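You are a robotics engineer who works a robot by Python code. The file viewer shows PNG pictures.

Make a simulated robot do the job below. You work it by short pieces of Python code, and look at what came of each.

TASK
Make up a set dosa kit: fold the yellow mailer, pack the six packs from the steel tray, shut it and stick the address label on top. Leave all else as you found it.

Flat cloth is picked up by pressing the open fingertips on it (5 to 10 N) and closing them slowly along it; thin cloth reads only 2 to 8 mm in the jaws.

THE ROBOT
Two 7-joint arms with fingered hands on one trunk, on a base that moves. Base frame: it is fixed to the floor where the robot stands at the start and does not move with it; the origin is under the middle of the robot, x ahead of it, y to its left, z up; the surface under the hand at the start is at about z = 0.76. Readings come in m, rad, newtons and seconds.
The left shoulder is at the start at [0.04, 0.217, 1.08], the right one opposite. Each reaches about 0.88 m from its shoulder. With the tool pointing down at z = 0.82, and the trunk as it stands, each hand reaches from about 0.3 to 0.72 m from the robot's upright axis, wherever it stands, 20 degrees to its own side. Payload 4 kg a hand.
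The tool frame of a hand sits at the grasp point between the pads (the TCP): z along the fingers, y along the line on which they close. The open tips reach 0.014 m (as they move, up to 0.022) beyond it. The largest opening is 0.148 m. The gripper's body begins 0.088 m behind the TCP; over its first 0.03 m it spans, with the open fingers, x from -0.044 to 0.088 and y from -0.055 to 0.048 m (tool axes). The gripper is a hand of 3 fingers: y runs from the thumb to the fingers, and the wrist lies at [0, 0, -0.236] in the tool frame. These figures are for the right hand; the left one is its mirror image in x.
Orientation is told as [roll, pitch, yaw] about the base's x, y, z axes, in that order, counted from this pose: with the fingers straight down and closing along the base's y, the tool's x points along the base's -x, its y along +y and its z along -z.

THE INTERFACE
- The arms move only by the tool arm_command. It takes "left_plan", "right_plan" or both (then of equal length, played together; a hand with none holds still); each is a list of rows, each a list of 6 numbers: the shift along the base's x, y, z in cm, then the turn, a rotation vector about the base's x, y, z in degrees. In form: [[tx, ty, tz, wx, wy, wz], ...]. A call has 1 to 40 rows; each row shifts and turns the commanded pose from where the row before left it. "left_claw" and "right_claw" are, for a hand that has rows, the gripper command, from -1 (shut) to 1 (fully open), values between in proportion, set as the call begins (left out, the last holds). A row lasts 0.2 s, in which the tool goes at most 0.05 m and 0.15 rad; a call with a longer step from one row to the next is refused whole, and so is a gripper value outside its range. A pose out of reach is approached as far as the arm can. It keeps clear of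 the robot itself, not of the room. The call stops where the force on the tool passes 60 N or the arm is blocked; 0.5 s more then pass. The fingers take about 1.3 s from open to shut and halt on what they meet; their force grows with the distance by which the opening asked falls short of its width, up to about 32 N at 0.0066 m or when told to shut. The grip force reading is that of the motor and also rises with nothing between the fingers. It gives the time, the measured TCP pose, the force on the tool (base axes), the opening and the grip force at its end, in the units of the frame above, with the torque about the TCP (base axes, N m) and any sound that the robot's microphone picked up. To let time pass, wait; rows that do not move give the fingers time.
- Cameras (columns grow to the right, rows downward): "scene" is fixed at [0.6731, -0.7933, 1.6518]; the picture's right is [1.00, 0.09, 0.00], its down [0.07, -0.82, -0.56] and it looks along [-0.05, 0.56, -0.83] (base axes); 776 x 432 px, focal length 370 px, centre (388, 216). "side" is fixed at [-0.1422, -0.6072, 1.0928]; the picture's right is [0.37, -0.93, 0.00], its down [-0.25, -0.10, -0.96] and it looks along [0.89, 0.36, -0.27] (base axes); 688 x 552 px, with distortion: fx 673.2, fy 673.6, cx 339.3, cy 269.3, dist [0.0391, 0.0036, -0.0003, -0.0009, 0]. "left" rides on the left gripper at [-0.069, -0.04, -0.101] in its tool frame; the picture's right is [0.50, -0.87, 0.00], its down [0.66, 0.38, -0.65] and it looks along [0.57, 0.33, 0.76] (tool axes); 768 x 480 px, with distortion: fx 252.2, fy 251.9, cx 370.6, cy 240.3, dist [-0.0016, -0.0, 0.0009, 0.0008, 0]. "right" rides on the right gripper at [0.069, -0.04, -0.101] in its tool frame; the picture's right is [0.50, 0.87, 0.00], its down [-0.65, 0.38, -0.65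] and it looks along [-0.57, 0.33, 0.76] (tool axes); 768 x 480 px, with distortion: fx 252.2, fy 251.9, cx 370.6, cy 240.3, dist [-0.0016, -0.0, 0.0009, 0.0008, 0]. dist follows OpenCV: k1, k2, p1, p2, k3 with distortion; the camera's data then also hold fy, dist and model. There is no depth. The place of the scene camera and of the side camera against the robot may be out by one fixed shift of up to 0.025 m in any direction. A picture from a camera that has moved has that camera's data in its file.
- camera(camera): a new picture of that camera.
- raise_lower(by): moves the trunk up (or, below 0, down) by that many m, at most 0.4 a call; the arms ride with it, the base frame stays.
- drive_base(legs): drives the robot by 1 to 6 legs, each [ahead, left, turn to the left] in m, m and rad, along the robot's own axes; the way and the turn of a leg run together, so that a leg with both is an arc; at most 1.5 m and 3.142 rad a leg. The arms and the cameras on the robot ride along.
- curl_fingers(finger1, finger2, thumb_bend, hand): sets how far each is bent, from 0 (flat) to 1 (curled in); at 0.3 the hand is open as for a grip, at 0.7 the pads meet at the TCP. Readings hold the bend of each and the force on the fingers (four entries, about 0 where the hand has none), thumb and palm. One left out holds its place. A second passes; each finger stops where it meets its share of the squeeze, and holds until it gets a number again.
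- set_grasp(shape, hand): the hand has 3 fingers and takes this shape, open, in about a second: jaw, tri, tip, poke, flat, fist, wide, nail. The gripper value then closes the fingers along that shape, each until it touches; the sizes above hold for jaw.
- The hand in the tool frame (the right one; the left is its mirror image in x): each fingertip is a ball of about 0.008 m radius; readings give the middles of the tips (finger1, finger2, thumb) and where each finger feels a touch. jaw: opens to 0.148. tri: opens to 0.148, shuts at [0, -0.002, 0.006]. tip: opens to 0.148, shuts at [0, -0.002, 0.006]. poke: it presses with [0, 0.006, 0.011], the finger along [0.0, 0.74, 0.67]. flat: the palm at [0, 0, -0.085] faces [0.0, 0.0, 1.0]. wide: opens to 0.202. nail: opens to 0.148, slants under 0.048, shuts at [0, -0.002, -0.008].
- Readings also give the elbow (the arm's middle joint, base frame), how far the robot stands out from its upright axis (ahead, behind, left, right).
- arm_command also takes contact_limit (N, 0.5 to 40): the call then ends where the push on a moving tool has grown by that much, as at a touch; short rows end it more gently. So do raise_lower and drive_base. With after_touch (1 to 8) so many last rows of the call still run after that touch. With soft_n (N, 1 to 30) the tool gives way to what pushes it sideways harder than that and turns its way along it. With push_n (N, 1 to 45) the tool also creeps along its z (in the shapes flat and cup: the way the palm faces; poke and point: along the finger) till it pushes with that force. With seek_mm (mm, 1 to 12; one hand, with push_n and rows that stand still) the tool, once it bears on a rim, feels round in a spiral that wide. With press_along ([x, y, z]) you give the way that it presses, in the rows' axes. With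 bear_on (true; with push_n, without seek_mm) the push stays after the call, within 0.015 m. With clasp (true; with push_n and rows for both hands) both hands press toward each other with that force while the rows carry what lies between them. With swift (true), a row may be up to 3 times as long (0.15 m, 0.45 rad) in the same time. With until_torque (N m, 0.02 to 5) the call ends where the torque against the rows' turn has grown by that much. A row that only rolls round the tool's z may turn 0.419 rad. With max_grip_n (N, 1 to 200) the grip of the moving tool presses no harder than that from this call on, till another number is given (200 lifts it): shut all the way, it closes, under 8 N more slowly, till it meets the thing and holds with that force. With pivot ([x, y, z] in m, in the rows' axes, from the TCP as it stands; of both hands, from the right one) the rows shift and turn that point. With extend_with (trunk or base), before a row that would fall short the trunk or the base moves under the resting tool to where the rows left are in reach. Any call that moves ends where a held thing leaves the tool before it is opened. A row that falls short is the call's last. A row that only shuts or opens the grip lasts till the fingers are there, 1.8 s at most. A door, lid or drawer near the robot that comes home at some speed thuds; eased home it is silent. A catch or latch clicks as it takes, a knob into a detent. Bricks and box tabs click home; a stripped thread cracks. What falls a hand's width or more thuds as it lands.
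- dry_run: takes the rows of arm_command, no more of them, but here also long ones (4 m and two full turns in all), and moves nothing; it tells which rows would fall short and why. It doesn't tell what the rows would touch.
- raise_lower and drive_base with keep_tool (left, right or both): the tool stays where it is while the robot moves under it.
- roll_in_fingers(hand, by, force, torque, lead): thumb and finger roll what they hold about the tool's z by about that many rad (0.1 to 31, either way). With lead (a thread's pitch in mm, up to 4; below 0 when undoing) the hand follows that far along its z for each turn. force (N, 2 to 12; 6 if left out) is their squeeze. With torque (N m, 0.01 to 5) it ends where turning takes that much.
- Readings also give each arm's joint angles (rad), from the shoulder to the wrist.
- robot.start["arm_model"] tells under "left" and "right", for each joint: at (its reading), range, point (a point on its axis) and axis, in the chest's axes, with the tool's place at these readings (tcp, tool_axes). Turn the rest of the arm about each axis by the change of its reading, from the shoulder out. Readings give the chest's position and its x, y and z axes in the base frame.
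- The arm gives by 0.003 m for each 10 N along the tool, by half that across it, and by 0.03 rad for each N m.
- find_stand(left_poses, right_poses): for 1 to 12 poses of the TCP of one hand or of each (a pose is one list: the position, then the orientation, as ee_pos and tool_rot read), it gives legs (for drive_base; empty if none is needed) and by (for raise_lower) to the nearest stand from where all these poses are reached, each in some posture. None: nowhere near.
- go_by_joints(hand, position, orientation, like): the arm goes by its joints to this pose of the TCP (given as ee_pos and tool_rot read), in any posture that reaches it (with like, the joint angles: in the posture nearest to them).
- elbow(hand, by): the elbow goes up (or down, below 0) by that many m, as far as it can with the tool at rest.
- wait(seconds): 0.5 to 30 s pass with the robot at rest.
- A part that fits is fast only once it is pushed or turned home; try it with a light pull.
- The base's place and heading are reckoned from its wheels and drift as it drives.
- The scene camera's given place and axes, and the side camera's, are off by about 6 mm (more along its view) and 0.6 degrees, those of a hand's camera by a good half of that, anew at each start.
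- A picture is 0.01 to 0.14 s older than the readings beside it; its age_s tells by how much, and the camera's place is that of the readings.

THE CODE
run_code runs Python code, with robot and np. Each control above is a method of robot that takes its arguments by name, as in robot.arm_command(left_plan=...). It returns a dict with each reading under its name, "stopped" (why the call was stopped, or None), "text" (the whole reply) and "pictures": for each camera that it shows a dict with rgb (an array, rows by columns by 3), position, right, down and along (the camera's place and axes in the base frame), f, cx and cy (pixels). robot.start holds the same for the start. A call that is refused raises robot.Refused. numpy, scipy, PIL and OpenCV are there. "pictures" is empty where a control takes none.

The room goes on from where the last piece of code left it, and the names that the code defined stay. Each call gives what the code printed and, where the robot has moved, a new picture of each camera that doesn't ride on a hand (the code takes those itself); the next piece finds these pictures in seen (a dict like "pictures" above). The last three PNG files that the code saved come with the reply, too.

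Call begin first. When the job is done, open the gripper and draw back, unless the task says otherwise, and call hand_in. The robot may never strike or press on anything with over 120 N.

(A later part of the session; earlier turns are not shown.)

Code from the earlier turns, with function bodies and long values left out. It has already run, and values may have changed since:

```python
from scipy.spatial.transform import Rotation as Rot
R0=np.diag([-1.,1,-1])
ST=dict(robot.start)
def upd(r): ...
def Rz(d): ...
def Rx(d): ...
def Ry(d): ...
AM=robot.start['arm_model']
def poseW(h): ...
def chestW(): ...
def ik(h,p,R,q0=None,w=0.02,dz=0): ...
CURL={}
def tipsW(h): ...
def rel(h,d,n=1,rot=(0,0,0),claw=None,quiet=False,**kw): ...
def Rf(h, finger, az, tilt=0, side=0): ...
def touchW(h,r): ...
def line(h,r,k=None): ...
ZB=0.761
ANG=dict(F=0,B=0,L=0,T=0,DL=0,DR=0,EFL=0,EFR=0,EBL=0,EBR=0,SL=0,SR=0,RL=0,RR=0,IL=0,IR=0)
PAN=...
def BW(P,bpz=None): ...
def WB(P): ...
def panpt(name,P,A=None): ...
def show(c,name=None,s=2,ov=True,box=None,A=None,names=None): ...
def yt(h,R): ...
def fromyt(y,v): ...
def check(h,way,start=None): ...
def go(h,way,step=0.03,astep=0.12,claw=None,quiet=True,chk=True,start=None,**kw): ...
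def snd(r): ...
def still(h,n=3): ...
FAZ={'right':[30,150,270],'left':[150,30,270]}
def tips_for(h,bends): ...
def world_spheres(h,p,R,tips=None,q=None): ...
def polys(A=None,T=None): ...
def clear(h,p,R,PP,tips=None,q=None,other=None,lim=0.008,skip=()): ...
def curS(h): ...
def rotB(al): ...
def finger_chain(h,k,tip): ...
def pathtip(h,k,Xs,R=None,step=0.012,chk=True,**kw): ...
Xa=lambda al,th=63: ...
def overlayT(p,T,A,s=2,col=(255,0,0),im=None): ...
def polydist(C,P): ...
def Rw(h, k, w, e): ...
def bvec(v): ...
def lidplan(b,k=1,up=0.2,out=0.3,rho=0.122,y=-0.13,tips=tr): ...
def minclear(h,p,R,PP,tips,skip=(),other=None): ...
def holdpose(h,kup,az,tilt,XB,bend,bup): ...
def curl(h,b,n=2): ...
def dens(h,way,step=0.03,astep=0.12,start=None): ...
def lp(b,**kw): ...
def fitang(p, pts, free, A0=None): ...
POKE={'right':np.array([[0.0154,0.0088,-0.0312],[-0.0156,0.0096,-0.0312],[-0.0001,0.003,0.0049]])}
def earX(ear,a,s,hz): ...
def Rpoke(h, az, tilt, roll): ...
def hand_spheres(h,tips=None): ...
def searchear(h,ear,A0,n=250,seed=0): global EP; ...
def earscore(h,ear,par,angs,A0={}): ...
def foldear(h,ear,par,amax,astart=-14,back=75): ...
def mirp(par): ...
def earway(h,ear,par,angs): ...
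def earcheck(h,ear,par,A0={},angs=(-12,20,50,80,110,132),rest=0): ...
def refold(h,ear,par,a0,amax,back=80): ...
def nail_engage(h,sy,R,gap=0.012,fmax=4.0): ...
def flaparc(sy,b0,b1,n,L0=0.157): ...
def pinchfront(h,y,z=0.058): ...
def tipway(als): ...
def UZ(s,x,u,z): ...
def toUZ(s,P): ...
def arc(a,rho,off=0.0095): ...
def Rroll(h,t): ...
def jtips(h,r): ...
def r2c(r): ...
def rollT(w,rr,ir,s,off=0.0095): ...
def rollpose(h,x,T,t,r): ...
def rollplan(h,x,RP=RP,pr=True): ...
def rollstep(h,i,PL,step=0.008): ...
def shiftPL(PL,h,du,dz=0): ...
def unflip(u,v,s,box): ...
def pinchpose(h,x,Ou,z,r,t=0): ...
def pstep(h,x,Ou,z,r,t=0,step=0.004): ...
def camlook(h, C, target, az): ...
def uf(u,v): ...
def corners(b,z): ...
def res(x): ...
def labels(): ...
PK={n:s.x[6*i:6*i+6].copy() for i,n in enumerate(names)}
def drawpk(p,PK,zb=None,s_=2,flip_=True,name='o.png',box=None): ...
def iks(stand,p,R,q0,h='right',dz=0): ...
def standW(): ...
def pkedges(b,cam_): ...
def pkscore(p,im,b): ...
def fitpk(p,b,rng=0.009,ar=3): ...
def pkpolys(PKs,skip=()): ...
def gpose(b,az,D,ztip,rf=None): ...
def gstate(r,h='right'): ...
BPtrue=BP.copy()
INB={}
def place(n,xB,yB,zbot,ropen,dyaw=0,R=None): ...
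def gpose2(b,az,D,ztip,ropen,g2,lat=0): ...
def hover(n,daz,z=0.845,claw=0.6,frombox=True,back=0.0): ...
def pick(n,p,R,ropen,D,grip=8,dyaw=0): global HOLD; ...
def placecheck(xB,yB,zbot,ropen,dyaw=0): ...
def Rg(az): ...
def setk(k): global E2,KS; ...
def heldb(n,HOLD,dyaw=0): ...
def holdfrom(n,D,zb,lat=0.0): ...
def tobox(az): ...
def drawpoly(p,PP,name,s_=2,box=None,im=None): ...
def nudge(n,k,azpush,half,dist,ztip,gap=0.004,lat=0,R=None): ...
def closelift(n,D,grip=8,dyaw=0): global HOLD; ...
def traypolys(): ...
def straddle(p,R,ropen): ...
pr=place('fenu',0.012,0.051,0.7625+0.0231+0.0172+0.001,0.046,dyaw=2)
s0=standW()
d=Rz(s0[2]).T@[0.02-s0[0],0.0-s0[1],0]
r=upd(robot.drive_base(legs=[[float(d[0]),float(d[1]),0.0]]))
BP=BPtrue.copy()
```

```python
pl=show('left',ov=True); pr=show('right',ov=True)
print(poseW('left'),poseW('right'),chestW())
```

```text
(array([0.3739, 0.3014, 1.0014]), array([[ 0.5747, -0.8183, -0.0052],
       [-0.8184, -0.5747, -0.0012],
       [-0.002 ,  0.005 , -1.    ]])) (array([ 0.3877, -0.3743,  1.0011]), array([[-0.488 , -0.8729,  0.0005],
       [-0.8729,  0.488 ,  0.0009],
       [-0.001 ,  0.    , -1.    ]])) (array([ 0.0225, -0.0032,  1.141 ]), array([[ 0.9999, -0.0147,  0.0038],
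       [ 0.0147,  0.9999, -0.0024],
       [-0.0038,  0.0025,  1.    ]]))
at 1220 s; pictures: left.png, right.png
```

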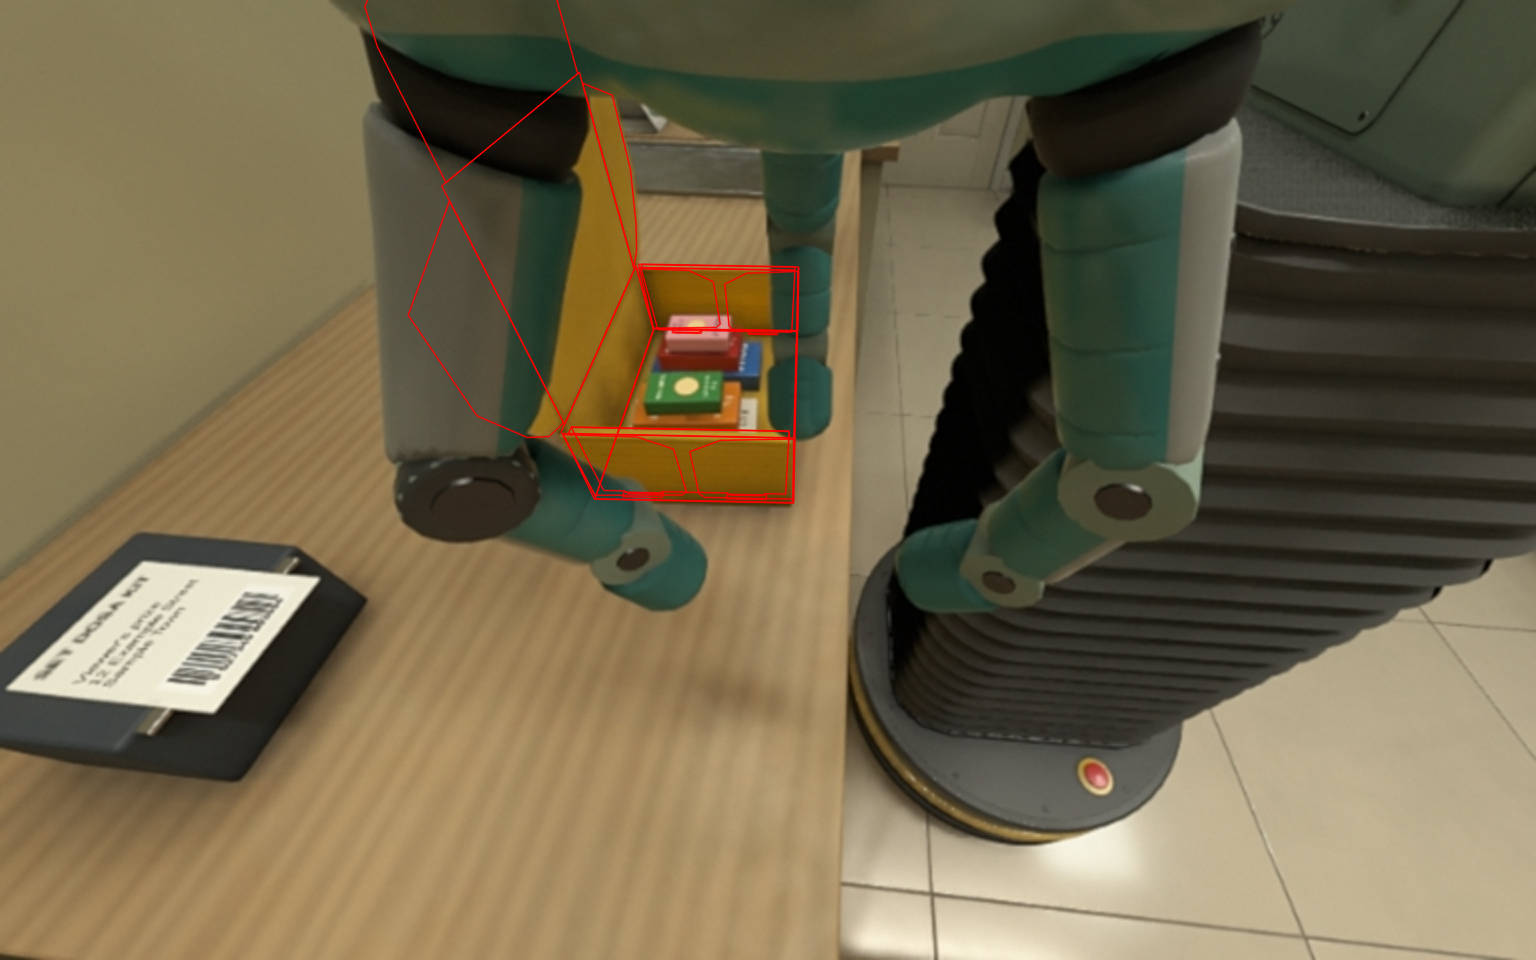

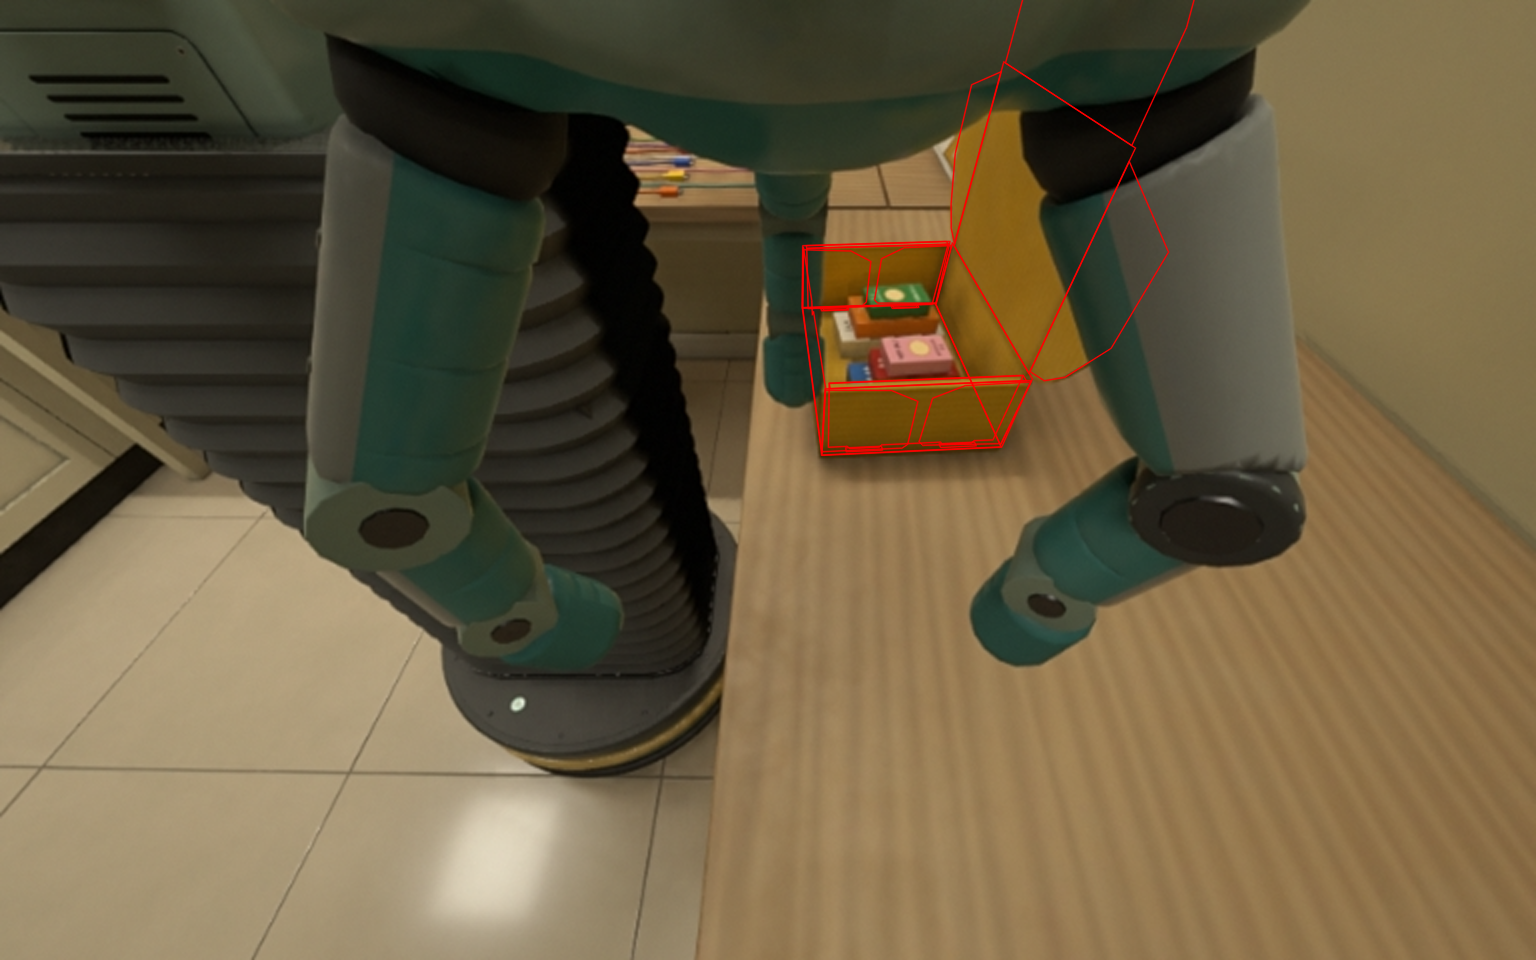

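```python
BP=(0.487,0.001,3.7); ANG['B']=87.5
def lidpt(s,d,y,L=None):
    # point at s from hinge along lid, d in front of (inside) the lid plane, box y ; returns box coords
    L=ANG['L'] if L is None else L
    return panpt('L',[(0.162+s,y,d)],{'L':L})[0]
def tuckpt(d,off,y,L,T): return panpt('T',[(0.326+d,y,off)],{'L':L,'T':T})[0]
print(lidpt(0.164,0,0),lidpt(0.164,0.01,0),tuckpt(0.05,-0.01,0,0,90))
def pose2tips(h,kA,XA,kB,XB,z,tips):
    # tool z along z, with tips kA,kB as near as possible to XA,XB
    z=np.array(z,float); z/=np.linalg.norm(z)
    a=np.array(tips[kB])-np.array(tips[kA]); a[2]=0; a/=np.linalg.norm(a)
    b=XB-XA; b=b-z*(b@z); b/=np.linalg.norm(b)
    R=np.stack([b,np.cross(z,b),z],1)@np.stack([a,np.cross([0,0,1.],a),[0,0,1.]],1).T
    return (XA+XB)/2-R@((np.array(tips[kA])+np.array(tips[kB]))/2),R
def tuckpose(kA,kB,T,L,r,yt_=-0.102,off=0.0105):
    D=r*np.sqrt(3); dB=np.interp(T,[0,100],[0.05,0.042])
    XB=tuckpt(dB,-off,yt_,L,T)
    ss=np.linspace(0.08,0.164,400); XAs=np.array([lidpt(s,off,yt_,L) for s in ss[::4]])
    i=np.argmin(np.abs(np.linalg.norm(XAs-XB,axis=1)-D)); XA=XAs[i]
    return pose2tips('right',kA,BW(XA),kB,BW(XB),bvec([0,1,0]),jtips('right',r)),ss[::4][i]
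r_=0.038
for kA in range(3):
  for kB in range(3):
    if kA==kB: continue
    (p,R),sA=tuckpose(kA,kB,0,0,r_)
    if WB(p)[0]<0.097: continue
    print('A',kA,'B',kB,'yt',yt('right',R))
    q=None
    for T in (0,30,60,90):
        (p,R),sA=tuckpose(kA,kB,T,0,r_)
        q,e1,e2=ik('right',p,R,q)
        PP={k:v for k,v in polys({'T':T}).items() if k in('L','T','DR','B','SR')}
        print(T,round(sA,3),WB(p).round(3),q.round(2),round(e1,4),round(e2,3),clear('right',p,R,PP,jtips('right',r_),q))
```

```text
[0.095  0.     0.2413] [0.085  0.     0.2417] [0.0455 0.     0.2534]
A 0 B 1 yt (np.float64(72.60577598092691), array([1.5675, 0.1014, 0.    ]))
0 0.152 [ 0.114 -0.108  0.253] [ 0.98  0.5  -0.62  1.05 -1.32  1.7   0.06] 0.0 0.0 f1dist/T 0, f0tip/L 1, f1tip/T 1, f0dist/L 3, f0dist/DR 6, f1mid/T 7, f0prox/DR 7
30 0.145 [ 0.102 -0.108  0.256] [ 0.93  0.52 -0.58  1.13 -1.34  1.68 -0.27] 0.0 0.0 f1dist/T 1, f0tip/L 1, f1tip/T 2, f0dist/L 2, f0prox/DR 2, f0dist/DR 4, f0mid/DR 5
60 0.134 [ 0.091 -0.108  0.249] [ 0.89  0.53 -0.55  1.19 -1.35  1.66 -0.55] 0.0 0.0 f0prox/DR 0, f1dist/T 1, f1tip/T 1, f0dist/L 1, f0tip/L 2, f0mid/DR 2, f0dist/DR 2
90 0.117 [ 0.085 -0.108  0.233] [ 0.85  0.53 -0.54  1.21 -1.36  1.66 -0.72] 0.0 0.0 f0prox/DR 0, f0mid/DR 0, f0dist/L 1, f0dist/DR 1, f1tip/T 1, f0tip/L 2, f1dist/T 2
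A 1 B 2 yt (np.float64(192.6057759809269), array([1.5675, 0.1014, 0.    ]))
0 0.152 [ 0.114 -0.108  0.253] [ 0.95  0.47 -0.53  1.05 -1.42  1.75 -2.02] 0.0 0.0 f2dist/T 0, f1tip/L 1, f2tip/T 1, f1dist/L 3, f1dist/DR 6, f2mid/T 7, f1prox/DR 7
30 0.145 [ 0.102 -0.108  0.256] [ 0.91  0.49 -0.5   1.13 -1.43  1.72 -2.36] 0.0 0.0 f2dist/T 1, f1tip/L 1, f2tip/T 2, f1dist/L 2, f1prox/DR 2, f1dist/DR 4, f1mid/DR 5
60 0.134 [ 0.091 -0.108  0.249] [ 0.87  0.5  -0.47  1.19 -1.43  1.71 -2.63] 0.0 0.0 f1prox/DR 0, f2dist/T 1, f2tip/T 1, f1dist/L 1, f1tip/L 2, f1mid/DR 2, f1dist/DR 2
90 0.117 [ 0.085 -0.108  0.233] [ 0.83  0.5  -0.46  1.21 -1.44  1.71 -2.81] 0.0 0.0 f1prox/DR 0, f1mid/DR 0, f1dist/L 1, f1dist/DR 1, f2tip/T 1, f1tip/L 2, f2dist/T 2
A 2 B 0 yt (np.float64(312.6057759809269), array([1.5675, 0.1014, 0.    ]))
0 0.152 [ 0.114 -0.108  0.253] [ 1.08  0.59 -0.94  1.05 -1.    1.57  2.08] 0.0 0.0 f0dist/T 0, f2tip/L 1, f0tip/T 1, f2dist/L 3, f2dist/DR 6, f0mid/T 7, f2prox/DR 7
30 0.145 [ 0.102 -0.108  0.256] [ 1.03  0.61 -0.87  1.13 -1.03  1.54  1.75] 0.0 0.0 f0dist/T 1, f2tip/L 1, f0tip/T 2, f2dist/L 2, f2prox/DR 2, f2dist/DR 4, f2mid/DR 5
60 0.134 [ 0.091 -0.108  0.249] [ 0.98  0.63 -0.82  1.19 -1.06  1.52  1.48] 0.0 0.0 f2prox/DR 0, f0dist/T 1, f0tip/T 1, f2dist/L 1, f2tip/L 2, f2mid/DR 2, f2dist/DR 2
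90 0.117 [ 0.085 -0.108  0.233] [ 0.94  0.63 -0.8   1.21 -1.08  1.52  1.31] 0.0 0.0 f2prox/DR 0, f2mid/DR 0, f2dist/L 1, f2dist/DR 1, f0tip/T 1, f2tip/L 2, f0dist/T 2
at 1220 s; pictures: none, as the robot has not moved
```

```python
def Rpin(h,yaw,side,back=0):
    sg=1 if h=='left' else -1
    return Rz(BP[2])@Ry(-back)@Rx(-sg*side)@Rz(yaw)@R0
for h in ('left',):
  for yaw in (90,-90):
    for side,back in ((0,0),(30,0),(45,0),(30,10),(0,20)):
        R=Rpin(h,yaw,side,back); p=BW([-0.0875,0.04,0.06])-R@[0,0,0.006]
        q,e1,e2=ik(h,p,R)
        A={'L':24,'T':58,'DR':30}
        PP={k:v for k,v in polys(A).items() if k in('L','T','DR','DL','SL','RL','IL')}
        print(yaw,side,back,'thumb dir',(R@[0,-1,0]).round(2),'wrist',WB(p+R@[0,0,-0.236]).round(3),q.round(2),round(e1,4),round(e2,3),clear(h,p,R,PP,jtips(h,0.03),q,lim=0.02))
```

```text
90 0 0 thumb dir [1.   0.06 0.  ] wrist [-0.088  0.04   0.302] [ 1.69  0.27 -1.99  2.04 -2.04  1.38  1.41] 0.0 0.0 wrist/T 6, ring/T 16
90 30 0 thumb dir [1.   0.06 0.  ] wrist [-0.088  0.161  0.27 ] [ 1.5   0.66 -1.89  2.18 -2.11  0.91  1.39] 0.0 0.0 wrist/T 16
90 45 0 thumb dir [1.   0.06 0.  ] wrist [-0.088  0.211  0.231] [ 1.38  0.8  -1.88  2.16 -1.96  0.58  1.25] 0.0 0.0 f0prox/SL 16, f0prox/IL 18, f0prox/RL 18, palm/SL 20
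90 30 10 thumb dir [0.98 0.06 0.17] wrist [-0.124  0.161  0.266] [ 1.44  0.67 -1.87  2.31 -2.48  1.03  1.54] 0.0 0.0 
90 0 20 thumb dir [0.94 0.06 0.34] wrist [-0.17   0.04   0.287] [ 1.66  0.19 -2.04  2.28 -2.59  1.65  1.76] 0.0 0.0 
-90 0 0 thumb dir [-1.   -0.06  0.  ] wrist [-0.088  0.04   0.302] [ 1.89  0.25 -2.55  1.75 -0.44  0.73  2.98] 0.0098 0.709 wrist/T 6, ring/T 16
-90 30 0 thumb dir [-1.   -0.06  0.  ] wrist [-0.088  0.161  0.27 ] [ 1.95  0.36 -2.55  2.18  0.91 -0.24  2.34] 0.0 0.0 f1prox/RL 8, f1prox/IL 8, f1mid/IL 9, f1mid/RL 10, f1prox/SL 14, f1mid/SL 16, wrist/T 16
-90 45 0 thumb dir [-1.   -0.06  0.  ] wrist [-0.088  0.211  0.231] [ 1.8   0.57 -2.49  2.16  0.06 -0.09  2.88] 0.0 0.0 f1prox/RL -2, f1prox/IL -2, f1prox/SL 3, f1mid/IL 8, f1mid/SL 15, f1mid/RL 18, palm/SL 20
-90 30 10 thumb dir [-0.98 -0.06 -0.17] wrist [-0.124  0.161  0.266] [ 1.93  0.35 -2.55  2.3   0.45 -0.52  2.84] 0.0 0.0 f1mid/IL 9, f1mid/RL 9, f1prox/RL 9, f1prox/IL 9, f1prox/SL 16, f1mid/SL 16
-90 0 20 thumb dir [-0.94 -0.06 -0.34] wrist [-0.17   0.04   0.287] [ 2.13 -0.23 -2.55  2.28  1.15 -0.82  2.95] 0.0 0.0 
at 1220 s; pictures: none, as the robot has not moved
```

```python
def holdfront(h,y,side=30,back=3,down=10,grip=25):
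    R=Rpin(h,90,side,back); p=BW([-0.0865,y,0.061])-R@[0,0,0.006]
    go(h,[(p+[0,0,0.075],R)],claw=-0.4)
    go(h,[(p,R)],step=0.012,contact_limit=5)
    r=rel(h,[0,0,0],n=1,claw=-1,max_grip_n=grip,quiet=True); r=still(h); line(h,r); print('w',r[h+'_grip_width'],r[h+'_gripper_force'])
    if down:
        r=rel(h,[0,0,0],n=8,push_n=down,bear_on=True,press_along=[0,0,-1],quiet=True); line(h,r)
    print('TCP B',WB(poseW(h)[0]).round(4))
R=Rpin('left',90,30,3); p=BW([-0.0865,0.04,0.061])
print(check('left',[(p+[0,0,0.075],R),(p,R)]))
PP=polys()
for pp,RR in dens('left',[(p+[0,0,0.075],R)],0.04,0.2): 
    c=clear('left',pp,RR,PP,lim=0.02)
    if c: print(pp,c)
holdfront('left',0.04)
show('scene',s=4,box=(200,100,550,432)); show('side')
```

```text
every row is in reach
tip [[0.393, 0.0372, 0.8212], [0.3933, 0.0285, 0.8277], [0.4067, 0.035, 0.8235]] F [ 0.8 -0.4 -0.2] ff [26.4, 0.1, 26.1, 0.0] touch [[0.3962, 0.035, 0.8225], None, [0.4008, 0.0336, 0.8237]]  []
w 0.0032 24.7
tip [[0.3926, 0.0379, 0.8203], [0.3929, 0.0292, 0.8268], [0.4046, 0.0341, 0.8233]] F [-1.2  1.3  8.4] ff [0.1, 0.1, 25.6, 0.0] touch [None, None, [0.4005, 0.0344, 0.8233]]  []
TCP B [-0.0872  0.0418  0.0663]
at 1232 s; pictures: scene, side, scene.png, side.png
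```

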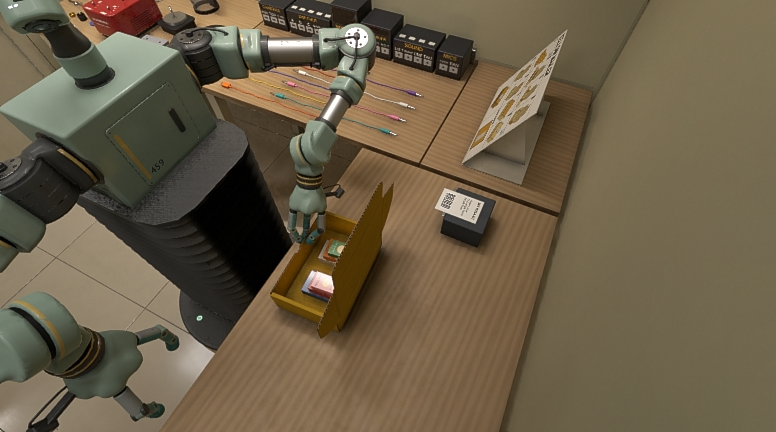

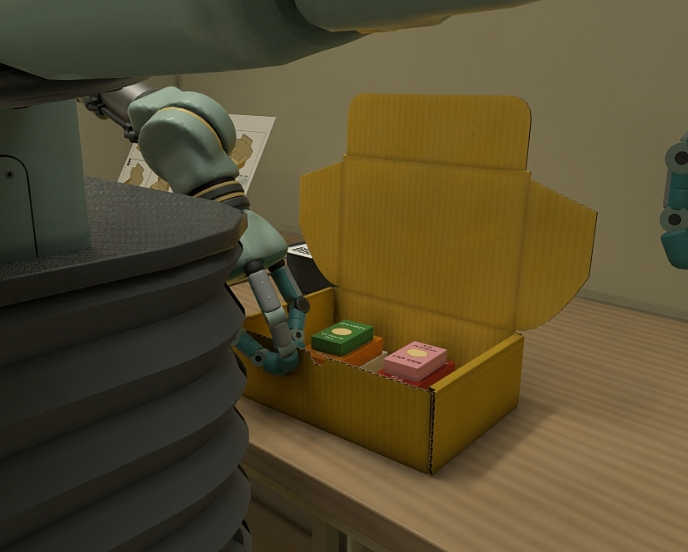

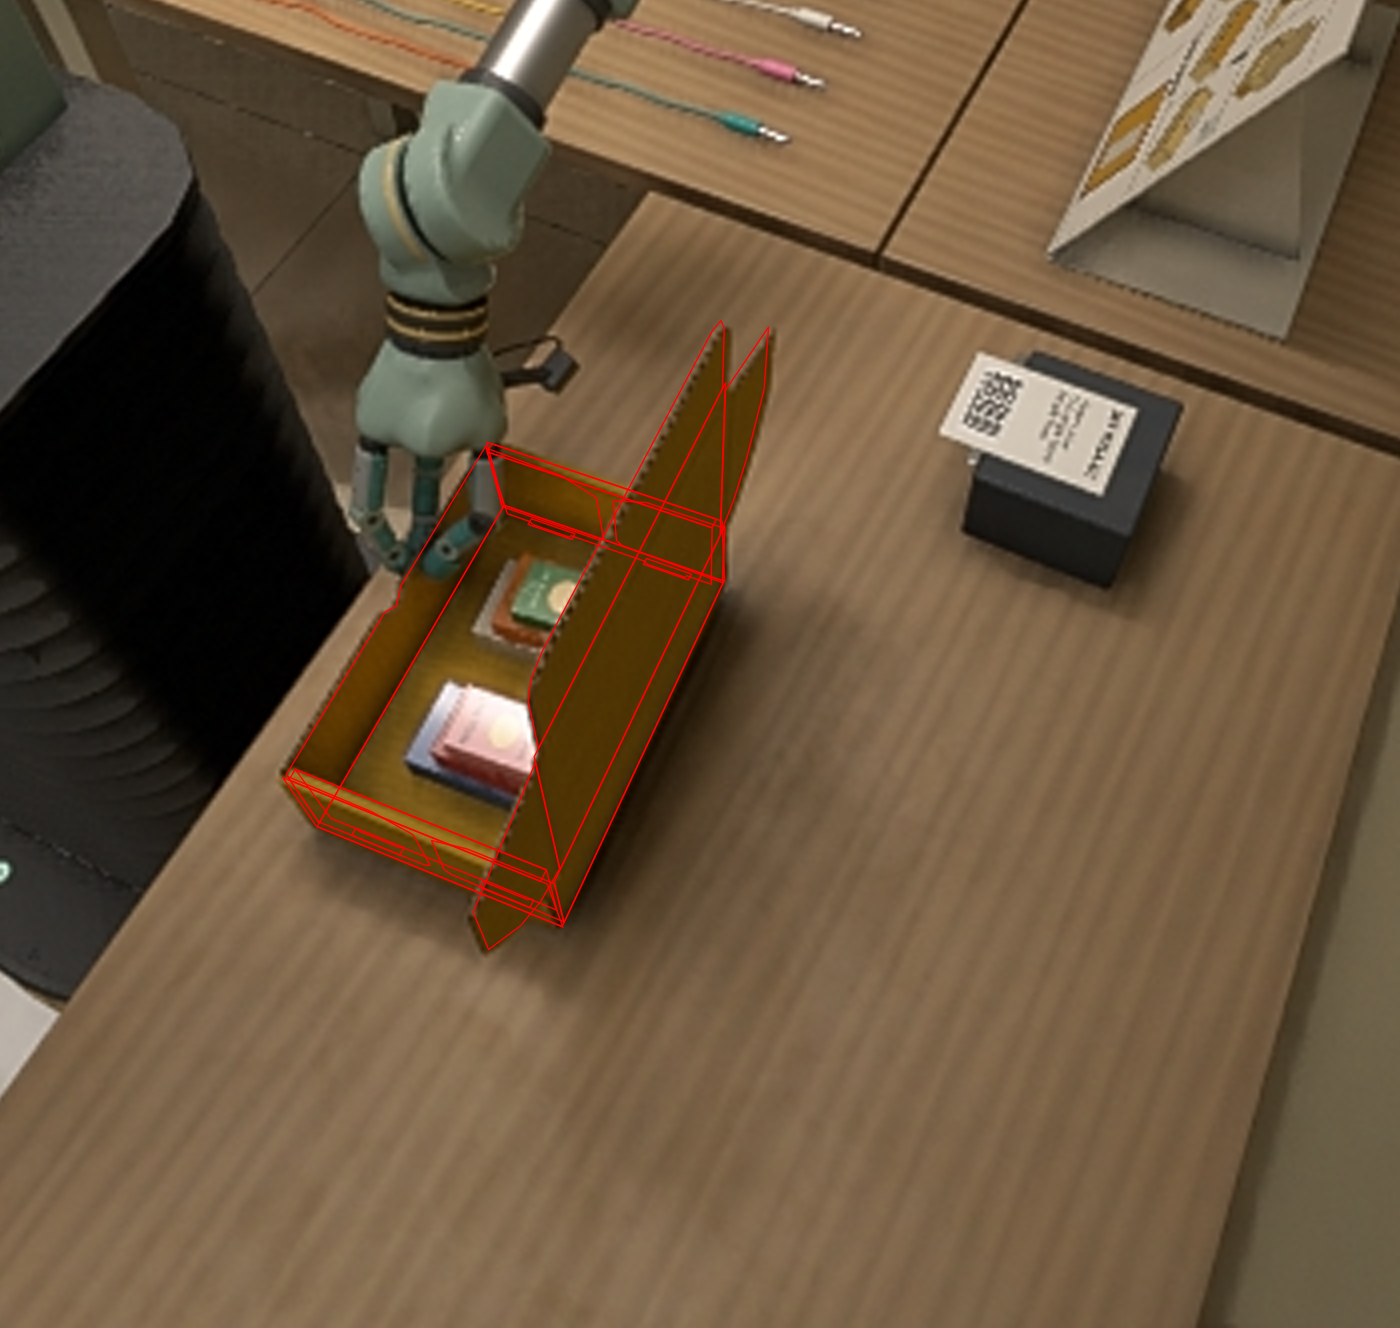

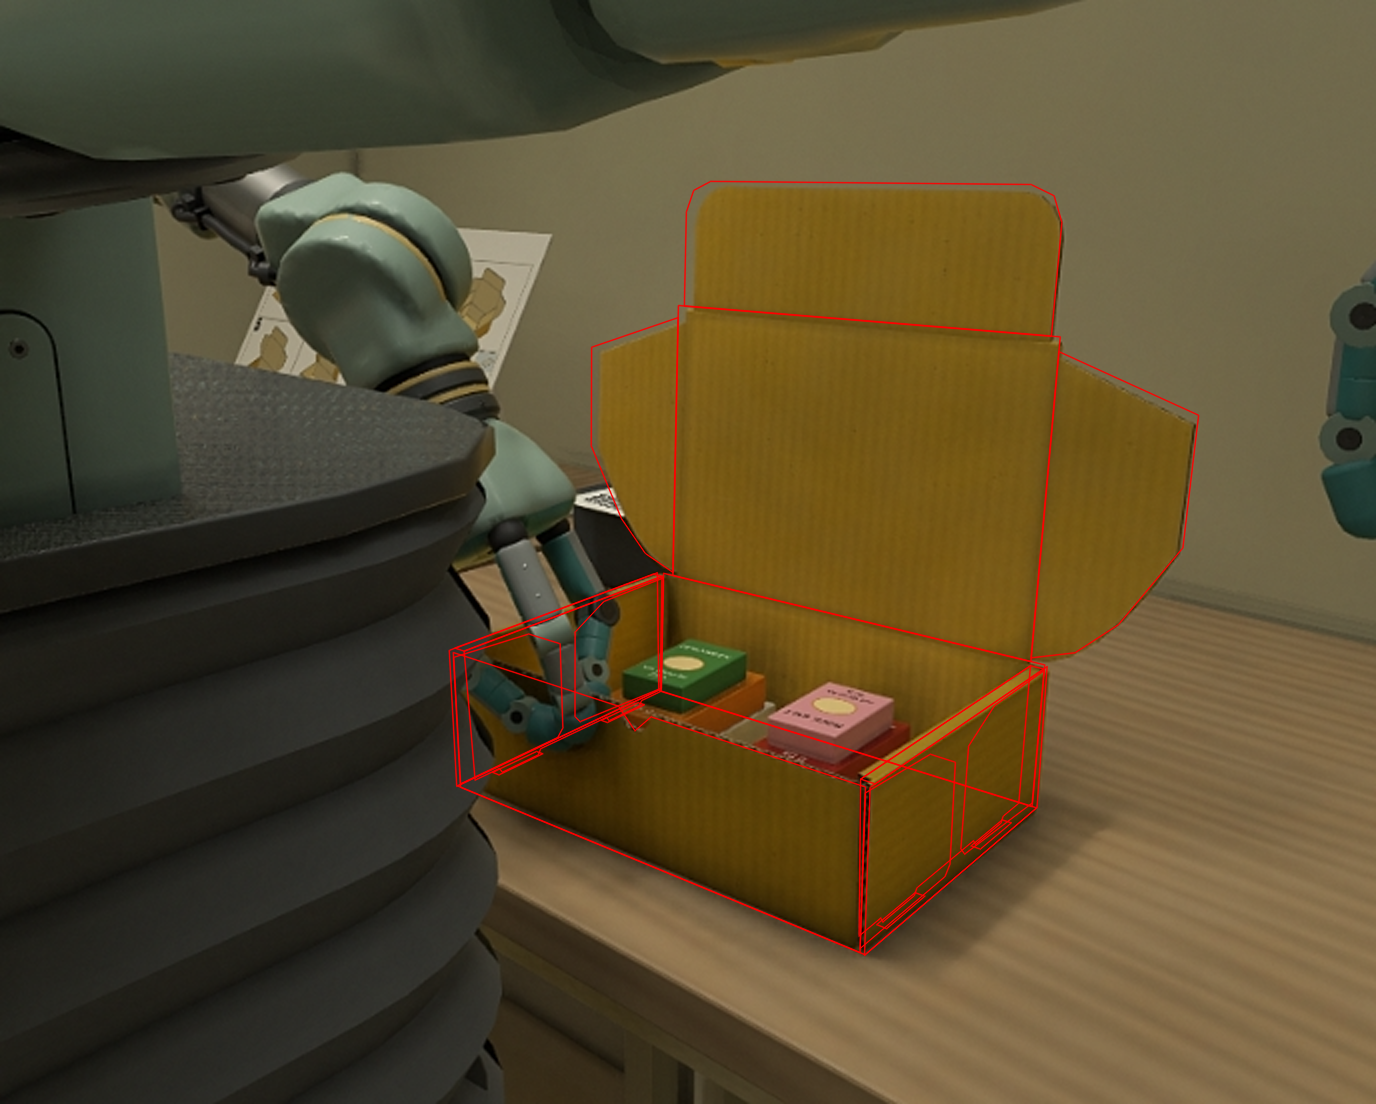

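```python
r_=0.038
def rollpose(p,R,deg,about):
    M=Rot.from_rotvec(bvec([0,1,0])*np.radians(deg)).as_matrix(); return about+M@(p-about),M@R
(p0,R0_),_=tuckpose(0,1,0,0,r_)
mid=BW(tuckpt(0.019,0,-0.102,0,0))
pA,RA=rollpose(p0,R0_,25,mid)
print([WB(pA+RA@t).round(3) for t in jtips('right',r_)])
pre=pA+bvec([0,-0.13,0])
way=[(np.array([0.50,-0.33,1.03]),fromyt(66,np.array([0.8,0.05,0]))),(pre,RA)]
print(check('right',way+[(pA,RA)]))
PP=polys(); q=None
for pp,RR in dens('right',way+[(pA,RA)],0.02,0.2):
    q,e1,e2=ik('right',pp,RR,q); c=clear('right',pp,RR,PP,jtips('right',r_),q,other=curS('left'),lim=0.012)
    if c: print(WB(pp).round(3),c)
go('right',way,claw=r2c(r_))
r=still('right'); gstate(r); print(ST['right_joint angles']); print(WB(tipsW('right')).round(4))
show('scene',s=4,box=(200,100,550,432)); show('side'); pr=show('right')
```

```text
[array([ 0.072, -0.102,  0.237]), array([ 0.119, -0.102,  0.283]), array([ 0.135, -0.102,  0.219])]
every row is in reach
[ 0.109 -0.108  0.246] palm/DR 7, cam/DR 12
r [0.0383 0.0375 0.0377] z [0.0062 0.0069 0.0064] ff [0.0, 0.1, 0.0, 0.1, 0.1, 0.0] w 0.0598 F [0.  0.1 0.2] 
[1.206, 0.691, -1.124, 0.691, -1.037, 2.049, 0.028]
[[ 0.0719 -0.2301  0.2374]
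 [ 0.1192 -0.2294  0.2825]
 [ 0.1351 -0.23    0.2191]]
at 1238 s; pictures: scene, side, scene.png, side.png, right.png
```

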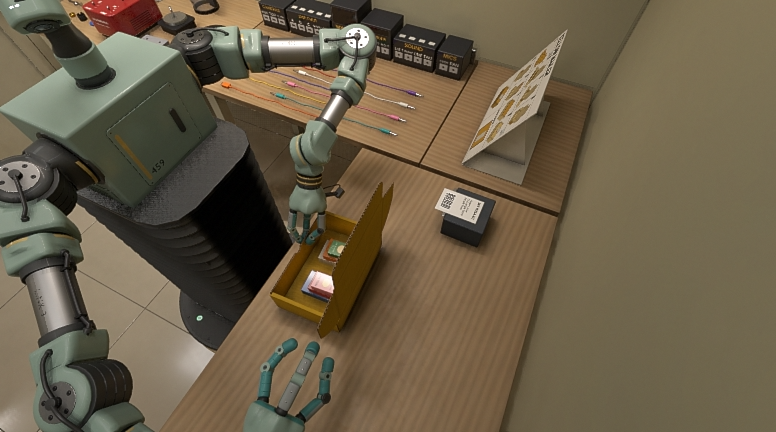

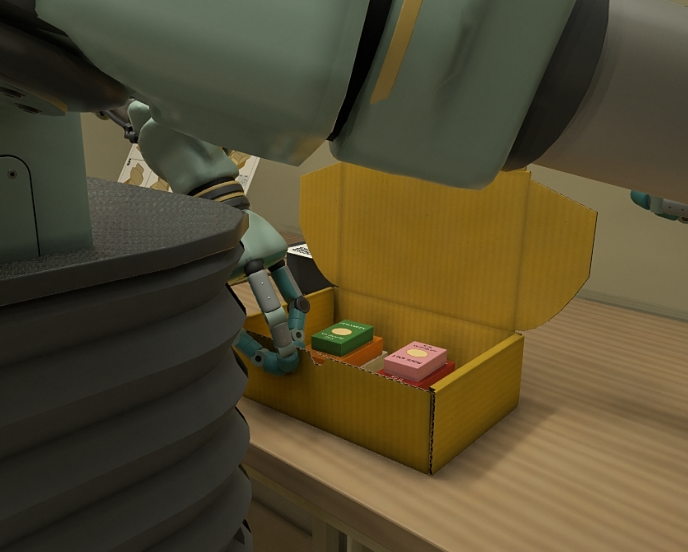

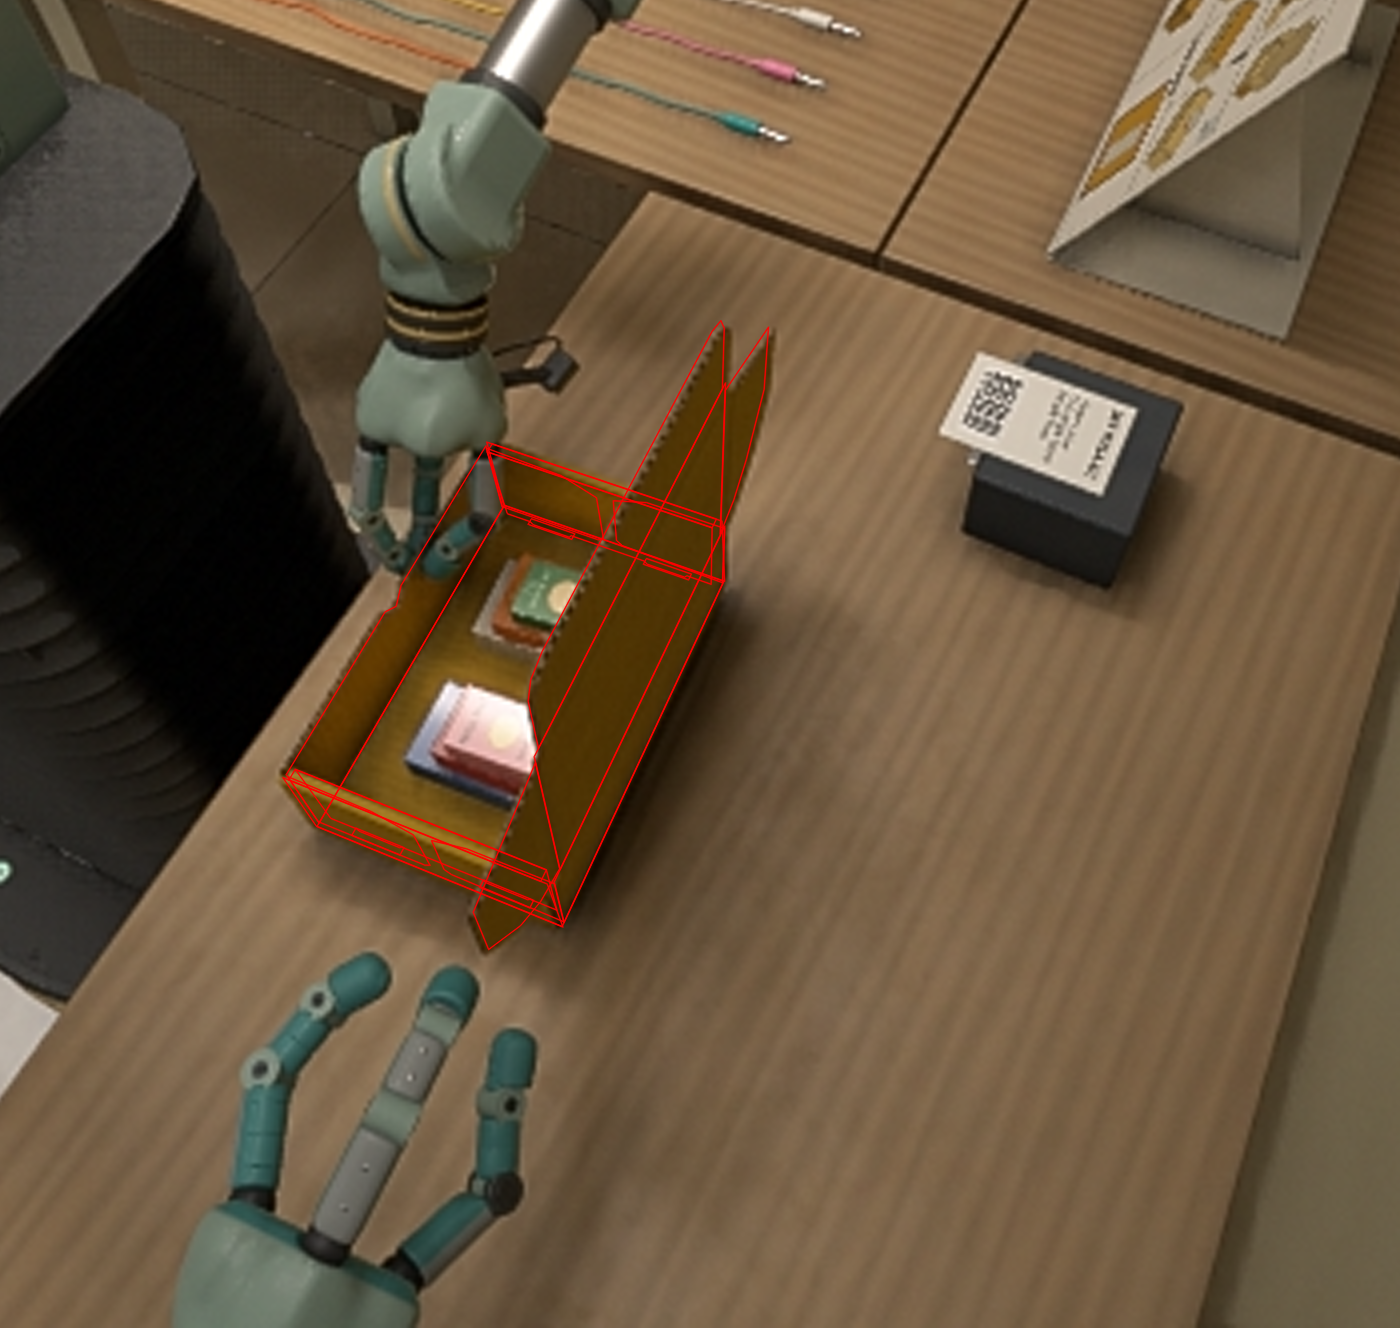

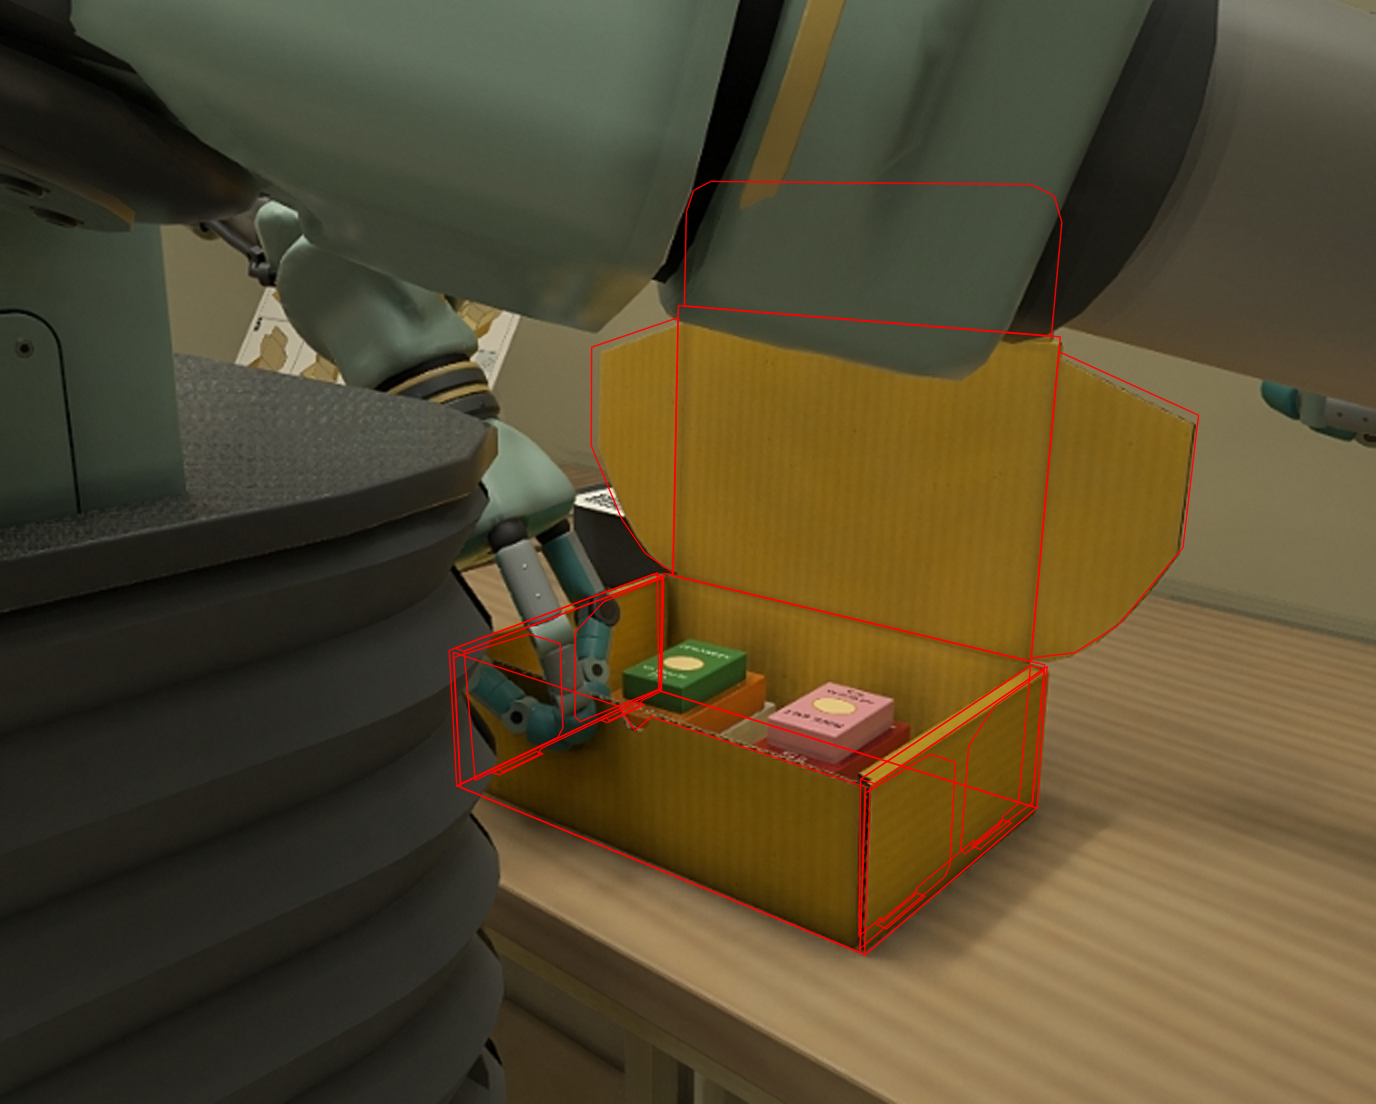

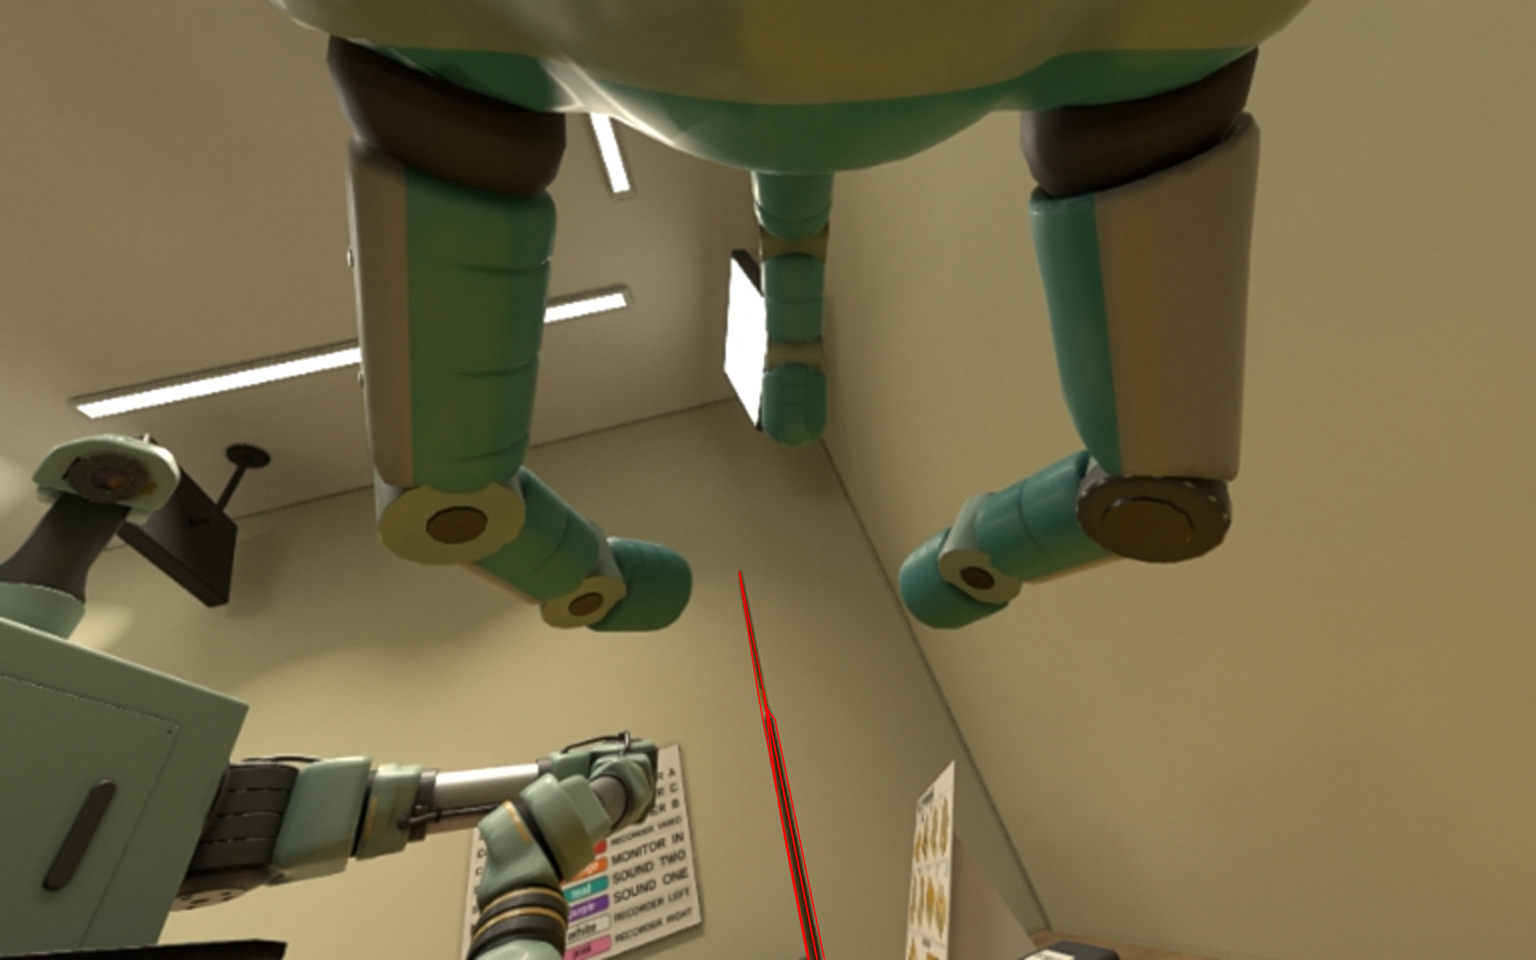

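```python
r=go('right',[(pA,RA)],step=0.01,contact_limit=2.5); line('right',r); print(WB(tipsW('right')).round(4))
if not r['stopped']:
    r=go('right',[(p0,R0_)],step=0.005,astep=0.06); gstate(r)
    for T in (10,20,30,40):
        (p,R),sA=tuckpose(0,1,T,0,r_)
        r=go('right',[(p,R)],step=0.004,astep=0.05); r=still('right',2); gstate(r); print(T,[None if t is None else WB(t).round(3).tolist() for t in touchW('right',r)])
show('scene',s=4,box=(200,100,550,432),A={'T':40}); pl=show('left',A={'T':40}); pr=show('right',A={'T':40})
```

```text
tip [[0.5654, -0.0961, 0.9984], [0.6126, -0.0923, 1.0436], [0.6285, -0.092, 0.9802]] F [-0.7 -1.   0.8] ff [0.0, 0.0, 0.0, 0.0] touch None  []
[[ 0.072  -0.1019  0.2374]
 [ 0.1193 -0.1012  0.2826]
 [ 0.1352 -0.1019  0.2192]]
r [0.0383 0.0375 0.0377] z [0.0062 0.0069 0.0064] ff [0.1, 0.2, 0.0, 0.1, 0.0, 0.1] w 0.0598 F [-0.  -0.5  0.3] 
r [0.0383 0.0384 0.0377] z [0.0063 0.0059 0.0064] ff [2.9, 1.9, 0.0, 0.1, 0.0, 0.1] w 0.0592 F [-0.4 -0.9 -0.8] 
10 [[0.09, -0.103, 0.228], [0.089, -0.113, 0.3], None]
r [0.038  0.0377 0.0377] z [0.0053 0.0063 0.0064] ff [5.6, 4.1, 0.0, 0.0, 0.1, 0.0] w 0.0596 F [-1.7 -2.   2. ] 
20 [[0.088, -0.101, 0.226], [0.079, -0.111, 0.299], None]
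r [0.0375 0.0384 0.0377] z [0.006  0.0059 0.0064] ff [6.3, 5.2, 0.0, 0.0, 0.0, 0.0] w 0.0594 F [-2.  -2.3  5.3] 
30 [[0.09, -0.101, 0.226], [0.073, -0.11, 0.296], None]
r [0.0394 0.037  0.0377] z [0.0042 0.0042 0.0064] ff [4.5, 5.0, 0.0, 0.1, 0.0, 0.1] w 0.0611 F [-1.7  1.   8.1] 
40 [[0.088, -0.102, 0.219], [0.064, -0.11, 0.288], None]
at 1257 s; pictures: scene, side, scene.png, left.png, right.png
```

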